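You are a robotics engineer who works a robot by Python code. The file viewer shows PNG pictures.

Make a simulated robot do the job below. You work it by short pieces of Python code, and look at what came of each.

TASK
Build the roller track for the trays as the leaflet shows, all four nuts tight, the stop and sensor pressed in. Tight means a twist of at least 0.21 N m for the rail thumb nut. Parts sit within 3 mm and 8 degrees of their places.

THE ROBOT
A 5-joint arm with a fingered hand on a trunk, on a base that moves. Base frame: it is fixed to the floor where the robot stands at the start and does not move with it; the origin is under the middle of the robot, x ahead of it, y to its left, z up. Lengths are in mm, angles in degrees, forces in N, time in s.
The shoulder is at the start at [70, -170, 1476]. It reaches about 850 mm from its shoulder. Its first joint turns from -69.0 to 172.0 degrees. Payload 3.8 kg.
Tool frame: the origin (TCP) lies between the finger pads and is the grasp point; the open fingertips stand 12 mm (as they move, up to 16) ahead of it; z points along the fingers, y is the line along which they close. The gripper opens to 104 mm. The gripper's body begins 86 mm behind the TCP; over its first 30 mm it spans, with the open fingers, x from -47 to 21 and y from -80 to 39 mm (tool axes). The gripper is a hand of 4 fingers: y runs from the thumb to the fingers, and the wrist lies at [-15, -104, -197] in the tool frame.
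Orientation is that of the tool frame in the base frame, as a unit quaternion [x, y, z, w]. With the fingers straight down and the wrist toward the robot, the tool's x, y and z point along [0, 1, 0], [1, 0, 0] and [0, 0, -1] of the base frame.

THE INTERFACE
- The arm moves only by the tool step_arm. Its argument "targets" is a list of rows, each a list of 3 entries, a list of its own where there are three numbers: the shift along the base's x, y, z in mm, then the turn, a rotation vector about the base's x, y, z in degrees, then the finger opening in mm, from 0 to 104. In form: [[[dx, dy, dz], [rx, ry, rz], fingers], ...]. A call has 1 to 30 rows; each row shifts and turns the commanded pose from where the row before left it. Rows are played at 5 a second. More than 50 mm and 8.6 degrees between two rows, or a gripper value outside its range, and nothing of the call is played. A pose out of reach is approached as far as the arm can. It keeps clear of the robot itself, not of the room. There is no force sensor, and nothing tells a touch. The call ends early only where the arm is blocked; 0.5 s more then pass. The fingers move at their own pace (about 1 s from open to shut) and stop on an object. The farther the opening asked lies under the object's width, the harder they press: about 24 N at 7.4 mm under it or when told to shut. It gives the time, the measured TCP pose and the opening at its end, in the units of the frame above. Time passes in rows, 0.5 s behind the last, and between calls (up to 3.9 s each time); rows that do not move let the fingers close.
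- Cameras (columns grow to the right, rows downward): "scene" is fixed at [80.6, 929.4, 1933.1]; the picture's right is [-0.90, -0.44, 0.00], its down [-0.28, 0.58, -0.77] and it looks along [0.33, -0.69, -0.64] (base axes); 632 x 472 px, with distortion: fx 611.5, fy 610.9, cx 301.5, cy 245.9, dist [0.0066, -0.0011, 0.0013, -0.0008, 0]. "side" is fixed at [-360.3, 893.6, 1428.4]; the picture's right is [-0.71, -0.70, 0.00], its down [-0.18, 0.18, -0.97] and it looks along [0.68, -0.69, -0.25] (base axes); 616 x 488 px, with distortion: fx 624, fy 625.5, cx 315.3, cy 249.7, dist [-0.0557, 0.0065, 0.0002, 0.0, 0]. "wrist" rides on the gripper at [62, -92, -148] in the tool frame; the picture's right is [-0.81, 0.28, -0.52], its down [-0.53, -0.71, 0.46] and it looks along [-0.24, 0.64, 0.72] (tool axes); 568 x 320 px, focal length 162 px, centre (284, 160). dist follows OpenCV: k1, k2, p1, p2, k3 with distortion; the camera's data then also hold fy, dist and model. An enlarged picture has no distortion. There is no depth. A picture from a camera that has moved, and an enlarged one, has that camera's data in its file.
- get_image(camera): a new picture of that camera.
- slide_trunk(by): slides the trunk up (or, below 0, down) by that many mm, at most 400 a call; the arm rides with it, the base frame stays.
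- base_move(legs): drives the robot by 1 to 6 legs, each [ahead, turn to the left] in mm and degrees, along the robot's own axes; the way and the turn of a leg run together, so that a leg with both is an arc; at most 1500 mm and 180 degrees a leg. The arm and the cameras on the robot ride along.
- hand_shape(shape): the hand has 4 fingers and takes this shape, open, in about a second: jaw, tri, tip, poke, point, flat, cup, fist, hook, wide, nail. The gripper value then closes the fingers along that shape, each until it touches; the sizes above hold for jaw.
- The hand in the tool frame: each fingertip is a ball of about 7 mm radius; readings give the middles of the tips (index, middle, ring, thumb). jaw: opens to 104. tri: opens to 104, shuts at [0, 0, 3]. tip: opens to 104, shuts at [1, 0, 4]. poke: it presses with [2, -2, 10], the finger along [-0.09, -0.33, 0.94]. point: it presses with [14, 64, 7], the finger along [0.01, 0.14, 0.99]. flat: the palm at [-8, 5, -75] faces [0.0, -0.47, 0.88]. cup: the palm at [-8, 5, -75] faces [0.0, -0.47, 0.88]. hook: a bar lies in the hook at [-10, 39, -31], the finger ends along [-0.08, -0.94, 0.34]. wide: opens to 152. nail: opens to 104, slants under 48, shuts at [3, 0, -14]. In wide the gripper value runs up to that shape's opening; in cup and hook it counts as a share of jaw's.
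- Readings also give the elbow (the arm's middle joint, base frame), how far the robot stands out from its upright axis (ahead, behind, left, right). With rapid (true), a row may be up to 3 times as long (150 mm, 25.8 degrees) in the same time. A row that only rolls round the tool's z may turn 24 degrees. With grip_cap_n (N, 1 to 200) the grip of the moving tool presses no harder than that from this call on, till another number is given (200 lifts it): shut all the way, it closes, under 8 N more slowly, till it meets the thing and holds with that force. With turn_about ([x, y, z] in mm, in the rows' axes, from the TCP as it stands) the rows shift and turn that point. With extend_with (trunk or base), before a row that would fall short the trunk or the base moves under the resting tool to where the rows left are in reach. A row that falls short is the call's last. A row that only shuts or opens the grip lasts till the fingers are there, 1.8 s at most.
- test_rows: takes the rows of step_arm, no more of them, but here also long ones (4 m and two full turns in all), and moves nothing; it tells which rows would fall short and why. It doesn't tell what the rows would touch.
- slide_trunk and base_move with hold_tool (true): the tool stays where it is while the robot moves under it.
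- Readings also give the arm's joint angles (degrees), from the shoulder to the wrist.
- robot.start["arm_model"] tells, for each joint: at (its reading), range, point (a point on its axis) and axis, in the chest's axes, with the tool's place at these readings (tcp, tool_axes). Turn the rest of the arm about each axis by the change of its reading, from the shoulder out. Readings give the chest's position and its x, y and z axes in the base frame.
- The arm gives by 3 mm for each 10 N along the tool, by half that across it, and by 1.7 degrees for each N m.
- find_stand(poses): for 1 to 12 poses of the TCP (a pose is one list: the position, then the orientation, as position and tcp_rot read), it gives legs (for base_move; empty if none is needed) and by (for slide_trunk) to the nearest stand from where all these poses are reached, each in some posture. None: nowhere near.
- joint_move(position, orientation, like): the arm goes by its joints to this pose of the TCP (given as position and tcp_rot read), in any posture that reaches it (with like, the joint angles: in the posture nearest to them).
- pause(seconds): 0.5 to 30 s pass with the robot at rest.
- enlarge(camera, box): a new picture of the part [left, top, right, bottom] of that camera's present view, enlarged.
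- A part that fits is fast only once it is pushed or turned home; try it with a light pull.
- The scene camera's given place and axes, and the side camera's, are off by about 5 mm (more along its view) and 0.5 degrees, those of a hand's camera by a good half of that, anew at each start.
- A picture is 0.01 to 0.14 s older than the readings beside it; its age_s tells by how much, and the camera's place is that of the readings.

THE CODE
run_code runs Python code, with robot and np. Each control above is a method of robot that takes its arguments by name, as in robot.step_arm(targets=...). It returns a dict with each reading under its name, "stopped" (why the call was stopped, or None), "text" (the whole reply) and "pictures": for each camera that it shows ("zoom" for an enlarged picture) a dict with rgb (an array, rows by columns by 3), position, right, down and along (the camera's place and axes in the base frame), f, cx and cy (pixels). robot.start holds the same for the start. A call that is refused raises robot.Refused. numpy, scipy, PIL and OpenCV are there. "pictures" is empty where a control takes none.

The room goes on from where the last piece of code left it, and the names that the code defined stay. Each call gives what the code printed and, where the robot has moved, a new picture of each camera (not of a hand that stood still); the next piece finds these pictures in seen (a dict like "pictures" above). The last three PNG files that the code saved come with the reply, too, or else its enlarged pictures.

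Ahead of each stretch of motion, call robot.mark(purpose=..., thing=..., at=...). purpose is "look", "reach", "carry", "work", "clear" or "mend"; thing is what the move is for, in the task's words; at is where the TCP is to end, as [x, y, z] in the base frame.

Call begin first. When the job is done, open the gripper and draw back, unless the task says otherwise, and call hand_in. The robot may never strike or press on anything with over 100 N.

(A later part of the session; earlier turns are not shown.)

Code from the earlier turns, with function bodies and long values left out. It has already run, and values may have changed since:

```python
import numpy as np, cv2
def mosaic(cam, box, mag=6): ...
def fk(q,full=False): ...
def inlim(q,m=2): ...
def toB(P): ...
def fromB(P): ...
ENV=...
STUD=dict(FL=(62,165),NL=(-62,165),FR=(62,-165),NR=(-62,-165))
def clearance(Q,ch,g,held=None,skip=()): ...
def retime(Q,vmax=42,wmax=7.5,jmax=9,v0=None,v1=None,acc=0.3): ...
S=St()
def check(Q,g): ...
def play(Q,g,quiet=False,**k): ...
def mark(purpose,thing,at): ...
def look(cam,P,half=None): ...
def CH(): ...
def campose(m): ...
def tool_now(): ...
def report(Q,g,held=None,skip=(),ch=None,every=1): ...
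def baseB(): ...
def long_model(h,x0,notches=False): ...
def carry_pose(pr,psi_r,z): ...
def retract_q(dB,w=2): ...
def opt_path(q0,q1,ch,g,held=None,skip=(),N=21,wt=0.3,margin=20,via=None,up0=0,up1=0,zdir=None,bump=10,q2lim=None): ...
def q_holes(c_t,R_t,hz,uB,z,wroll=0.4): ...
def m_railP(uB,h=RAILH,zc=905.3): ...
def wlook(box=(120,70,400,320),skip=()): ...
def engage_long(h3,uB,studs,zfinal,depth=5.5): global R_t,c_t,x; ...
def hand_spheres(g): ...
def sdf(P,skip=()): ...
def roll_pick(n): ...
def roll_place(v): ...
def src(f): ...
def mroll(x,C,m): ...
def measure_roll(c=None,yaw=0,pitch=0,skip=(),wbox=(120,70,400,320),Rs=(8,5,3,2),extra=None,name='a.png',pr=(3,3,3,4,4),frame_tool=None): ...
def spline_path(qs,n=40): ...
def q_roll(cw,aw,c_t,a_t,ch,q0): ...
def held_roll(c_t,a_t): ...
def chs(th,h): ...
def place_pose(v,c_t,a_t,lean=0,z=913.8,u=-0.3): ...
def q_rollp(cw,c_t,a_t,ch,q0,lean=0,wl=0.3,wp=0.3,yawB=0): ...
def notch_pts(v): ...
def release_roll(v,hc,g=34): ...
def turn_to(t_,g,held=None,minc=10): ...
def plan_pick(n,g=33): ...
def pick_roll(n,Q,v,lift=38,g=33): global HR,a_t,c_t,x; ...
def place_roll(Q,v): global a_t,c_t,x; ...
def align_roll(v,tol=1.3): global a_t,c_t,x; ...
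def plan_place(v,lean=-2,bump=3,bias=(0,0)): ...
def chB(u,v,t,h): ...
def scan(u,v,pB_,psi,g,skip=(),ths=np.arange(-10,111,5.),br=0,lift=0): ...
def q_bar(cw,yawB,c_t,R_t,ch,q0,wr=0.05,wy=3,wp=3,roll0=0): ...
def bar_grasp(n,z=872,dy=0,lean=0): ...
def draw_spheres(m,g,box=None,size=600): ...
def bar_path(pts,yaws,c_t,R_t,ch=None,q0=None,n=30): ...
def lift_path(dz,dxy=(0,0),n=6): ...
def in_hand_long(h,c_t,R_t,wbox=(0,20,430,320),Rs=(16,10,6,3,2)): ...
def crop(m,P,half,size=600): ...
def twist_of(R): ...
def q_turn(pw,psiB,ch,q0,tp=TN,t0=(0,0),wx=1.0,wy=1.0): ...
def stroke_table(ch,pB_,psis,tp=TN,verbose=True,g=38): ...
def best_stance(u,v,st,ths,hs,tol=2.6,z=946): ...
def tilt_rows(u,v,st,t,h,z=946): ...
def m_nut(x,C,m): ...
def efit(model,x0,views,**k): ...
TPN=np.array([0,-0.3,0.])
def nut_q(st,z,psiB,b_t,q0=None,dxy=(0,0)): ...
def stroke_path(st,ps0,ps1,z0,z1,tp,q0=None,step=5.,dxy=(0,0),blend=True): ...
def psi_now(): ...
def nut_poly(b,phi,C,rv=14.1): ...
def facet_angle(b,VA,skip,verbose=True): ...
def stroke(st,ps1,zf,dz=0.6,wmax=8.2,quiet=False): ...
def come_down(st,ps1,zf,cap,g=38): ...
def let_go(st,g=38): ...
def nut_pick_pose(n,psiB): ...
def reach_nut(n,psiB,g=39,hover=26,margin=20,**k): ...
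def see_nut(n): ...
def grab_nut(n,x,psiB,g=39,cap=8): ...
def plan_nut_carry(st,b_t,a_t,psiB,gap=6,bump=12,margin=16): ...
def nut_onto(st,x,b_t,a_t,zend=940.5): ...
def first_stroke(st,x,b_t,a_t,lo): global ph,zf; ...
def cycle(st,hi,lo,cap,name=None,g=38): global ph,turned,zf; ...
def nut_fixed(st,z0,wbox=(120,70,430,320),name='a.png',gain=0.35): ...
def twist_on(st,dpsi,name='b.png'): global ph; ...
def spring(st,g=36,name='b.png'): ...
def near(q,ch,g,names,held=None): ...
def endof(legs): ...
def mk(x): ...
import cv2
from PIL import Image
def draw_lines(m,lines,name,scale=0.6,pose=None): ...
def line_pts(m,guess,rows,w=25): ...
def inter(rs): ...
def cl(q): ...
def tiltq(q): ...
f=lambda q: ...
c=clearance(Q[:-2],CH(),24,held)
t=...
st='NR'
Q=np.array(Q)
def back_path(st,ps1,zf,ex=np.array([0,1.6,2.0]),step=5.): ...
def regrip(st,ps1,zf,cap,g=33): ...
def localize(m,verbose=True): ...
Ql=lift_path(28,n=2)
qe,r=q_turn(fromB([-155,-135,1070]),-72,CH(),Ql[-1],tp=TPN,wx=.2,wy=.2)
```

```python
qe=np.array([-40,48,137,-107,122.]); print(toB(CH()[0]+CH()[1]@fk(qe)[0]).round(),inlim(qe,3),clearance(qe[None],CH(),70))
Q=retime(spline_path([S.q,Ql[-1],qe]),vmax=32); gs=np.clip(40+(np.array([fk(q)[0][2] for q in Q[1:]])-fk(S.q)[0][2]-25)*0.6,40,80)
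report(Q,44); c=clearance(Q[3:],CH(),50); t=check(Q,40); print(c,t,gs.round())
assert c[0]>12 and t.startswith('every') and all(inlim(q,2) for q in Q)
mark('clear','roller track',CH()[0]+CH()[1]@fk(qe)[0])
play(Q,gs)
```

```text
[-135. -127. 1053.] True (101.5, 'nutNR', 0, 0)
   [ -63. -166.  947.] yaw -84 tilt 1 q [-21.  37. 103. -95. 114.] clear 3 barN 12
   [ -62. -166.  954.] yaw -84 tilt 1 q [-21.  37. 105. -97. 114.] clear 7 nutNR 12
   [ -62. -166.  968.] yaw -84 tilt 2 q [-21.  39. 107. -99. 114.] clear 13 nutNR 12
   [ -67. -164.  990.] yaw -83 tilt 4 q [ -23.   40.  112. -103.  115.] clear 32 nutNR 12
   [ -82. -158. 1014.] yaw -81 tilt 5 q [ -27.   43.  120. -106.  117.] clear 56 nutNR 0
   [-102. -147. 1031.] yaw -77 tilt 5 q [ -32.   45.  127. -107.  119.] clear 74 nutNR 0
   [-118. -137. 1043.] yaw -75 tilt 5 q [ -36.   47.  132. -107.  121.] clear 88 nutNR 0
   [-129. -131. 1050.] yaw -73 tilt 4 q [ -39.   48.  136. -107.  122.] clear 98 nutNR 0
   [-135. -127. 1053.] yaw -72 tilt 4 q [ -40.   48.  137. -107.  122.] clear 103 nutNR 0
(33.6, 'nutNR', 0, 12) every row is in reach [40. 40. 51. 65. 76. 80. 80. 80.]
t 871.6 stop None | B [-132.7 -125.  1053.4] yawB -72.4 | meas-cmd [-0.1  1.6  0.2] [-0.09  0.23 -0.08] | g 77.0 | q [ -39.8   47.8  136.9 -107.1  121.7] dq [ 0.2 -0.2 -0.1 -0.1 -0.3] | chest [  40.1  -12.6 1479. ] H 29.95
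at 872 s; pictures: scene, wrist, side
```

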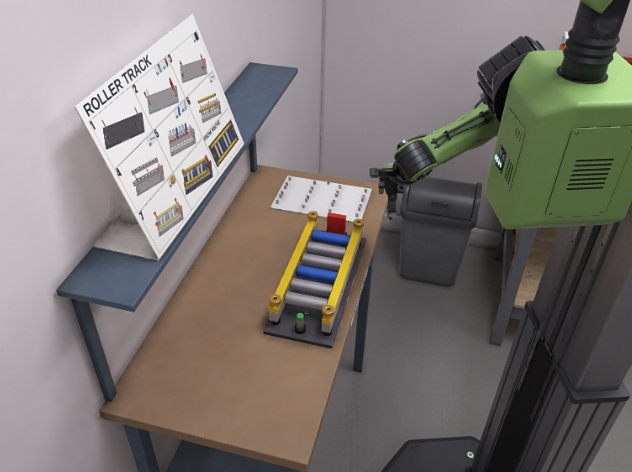

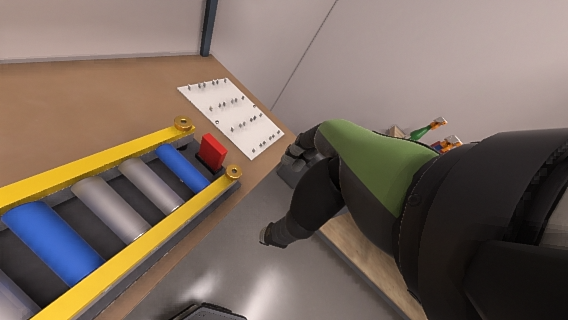

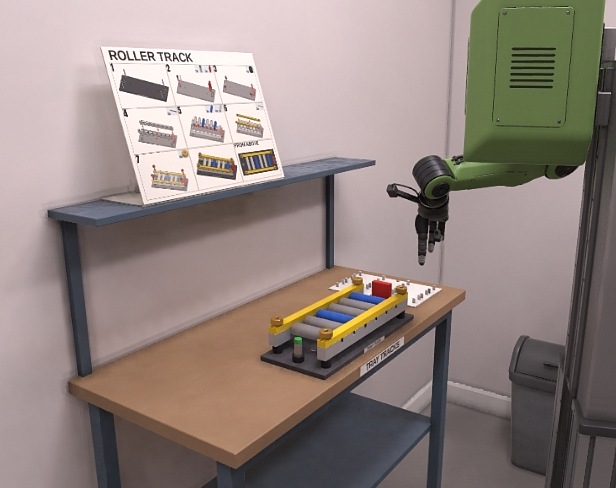

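```python
m1=mosaic('scene',[255,170,385,355]); m2=mosaic('side',[255,268,445,385]); m3=mosaic('side',[98,42,288,208])
Image.fromarray(m1['rgb']).save('a.png'); Image.fromarray(m2['rgb']).save('b.png'); Image.fromarray(m3['rgb']).save('c.png')
```

```text
at 872 s; pictures: a.png, b.png, c.png
```

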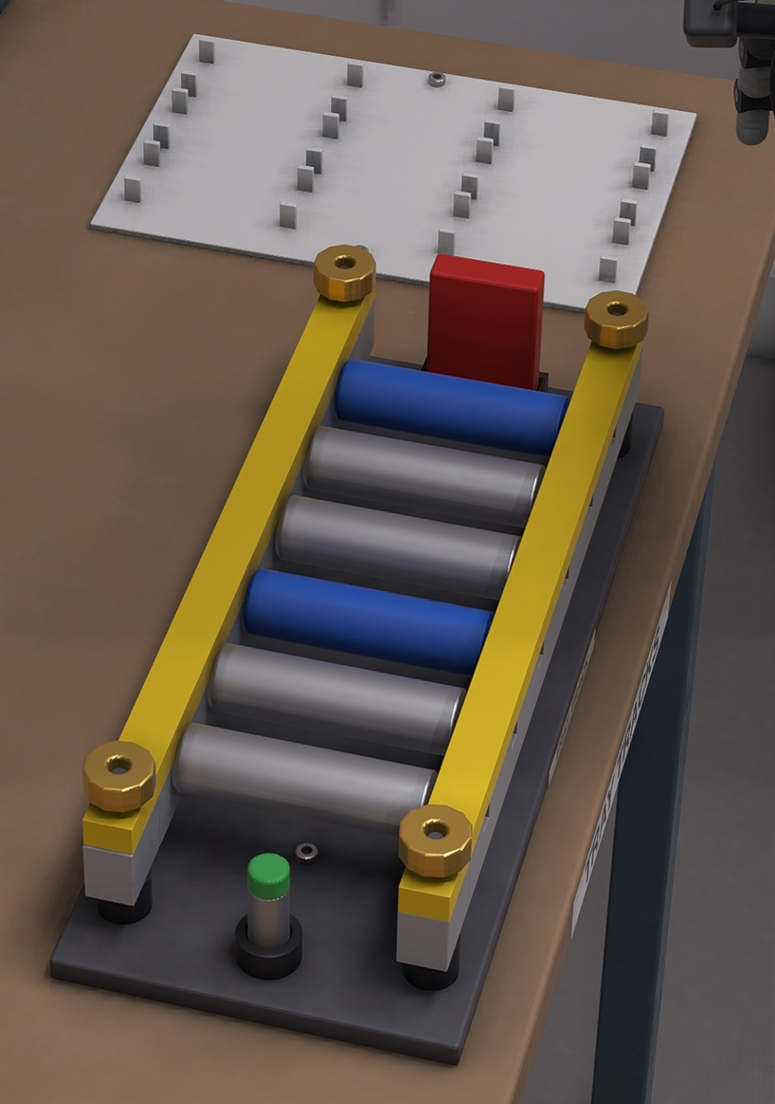

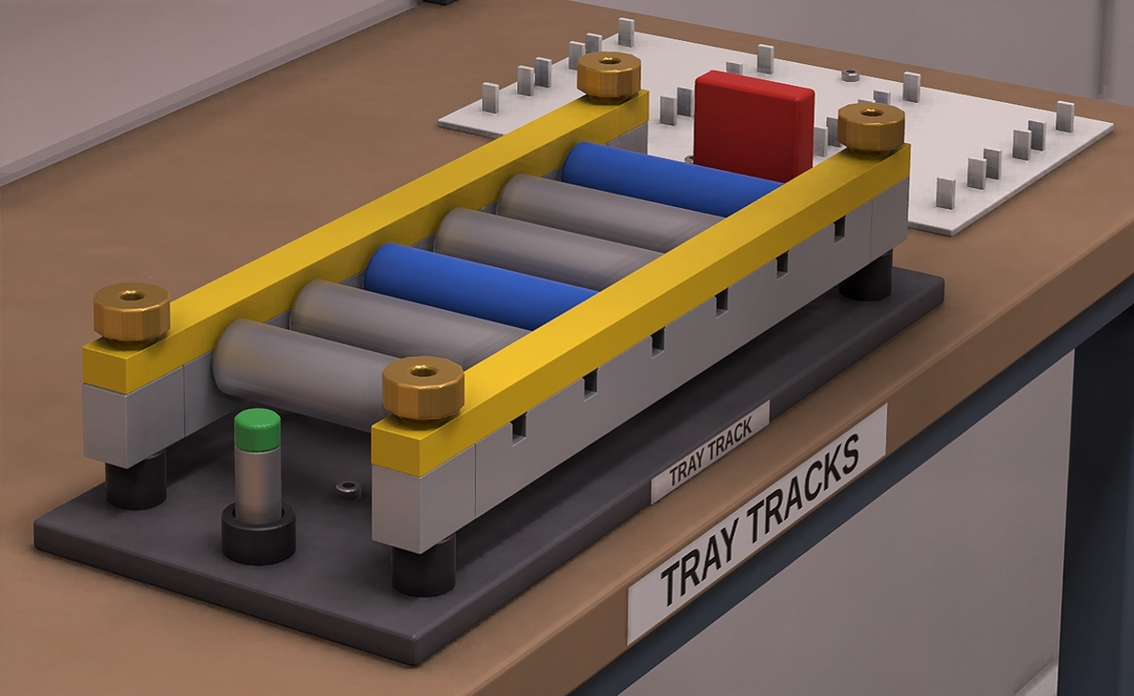

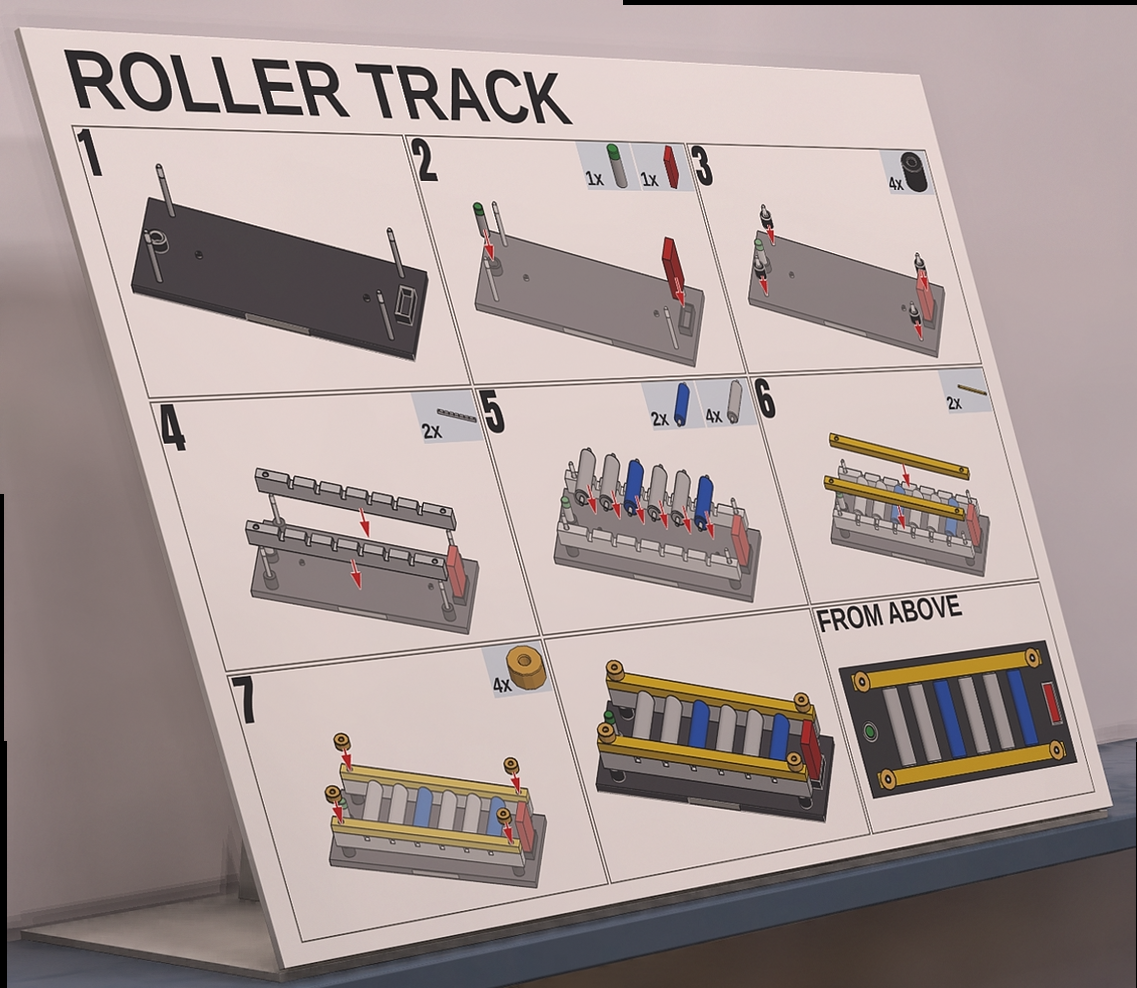

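```python
for k in STUD:
    P=fromB([*STUD[k],941]); VA=[look('scene',P),look('side',P)]; x0=np.array([*fromB([*STUD[k],933.2]),0,0])
    x=efit(m_nut,x0,VA,Rs=(5,3,2),prior=lambda x:(x-x0)/[3,3,3,2,2]); print(k,toB(x[:3]).round(1),x[3:5].round(1))
LS=[(([-25,-173,946],[25,-173,946]),(0,255,0)),(([-25,-187,946],[25,-187,946]),(0,255,0)),(([-25,-173,900],[-25,-173,946]),(0,255,0)),(([25,-173,900],[25,-173,946]),(0,255,0)),(([-25,-187,900],[-25,-187,946]),(0,255,0)),(([-8,175,921],[8,175,921]),(255,0,255)),(([0,167,921],[0,183,921]),(255,0,255))]
def dl(m,name):
    im=m['rgb'].copy(); C,Rc=campose(m)
    for (A,B),col in LS:
        P=np.array([fromB(np.array(A)+(np.array(B)-A)*t) for t in np.linspace(0,1,16)]); X=(P-C)@Rc.T; uv=X[:,:2]/X[:,2:]*m['f']+[m['cx'],m['cy']]
        for u,v in uv: cv2.circle(im,(int(round(u)),int(round(v))),1,col,-1)
    Image.fromarray(im).save(name)
dl(m1,'a.png'); dl(m2,'b.png')
```

```text
fit med 0.29 used [62, 62] [62, 62]
FL [ 62.1 164.9 933.2] [-1.5  0.6]
fit med 0.35 used [62, 62] [62, 62]
NL [-62.  165.  933.4] [-1.3  1.5]
fit med 0.33 used [62, 62] [62, 62]
FR [  61.9 -164.9  933.4] [-0.9  1. ]
fit med 0.3 used [62, 62] [62, 62]
NR [ -62.  -164.9  933.3] [-0.8  0.8]
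at 872 s; pictures: a.png, b.png
```

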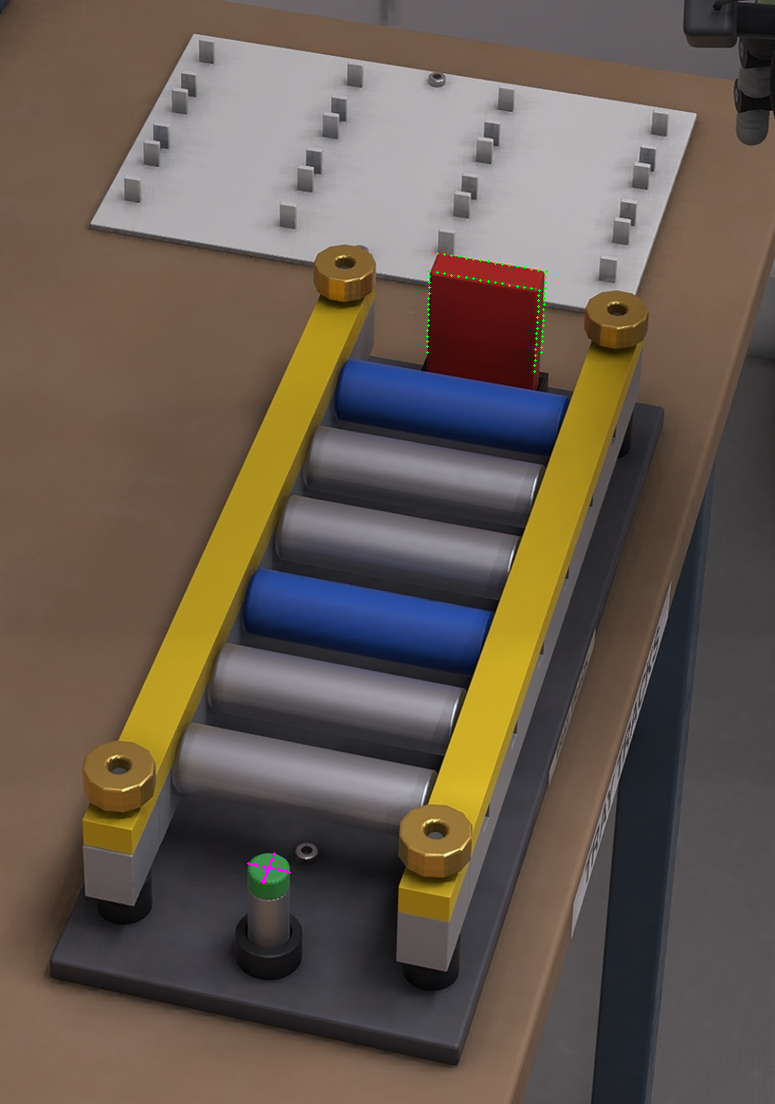

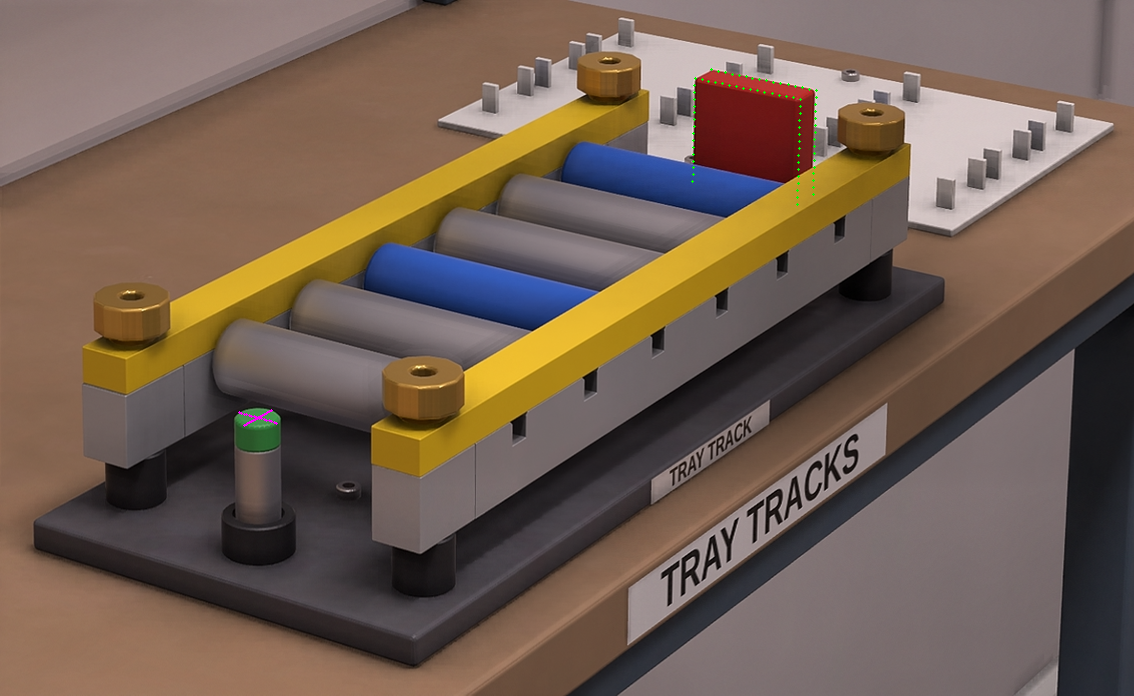

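Request:
hand_in()

```text
Handed in.
```

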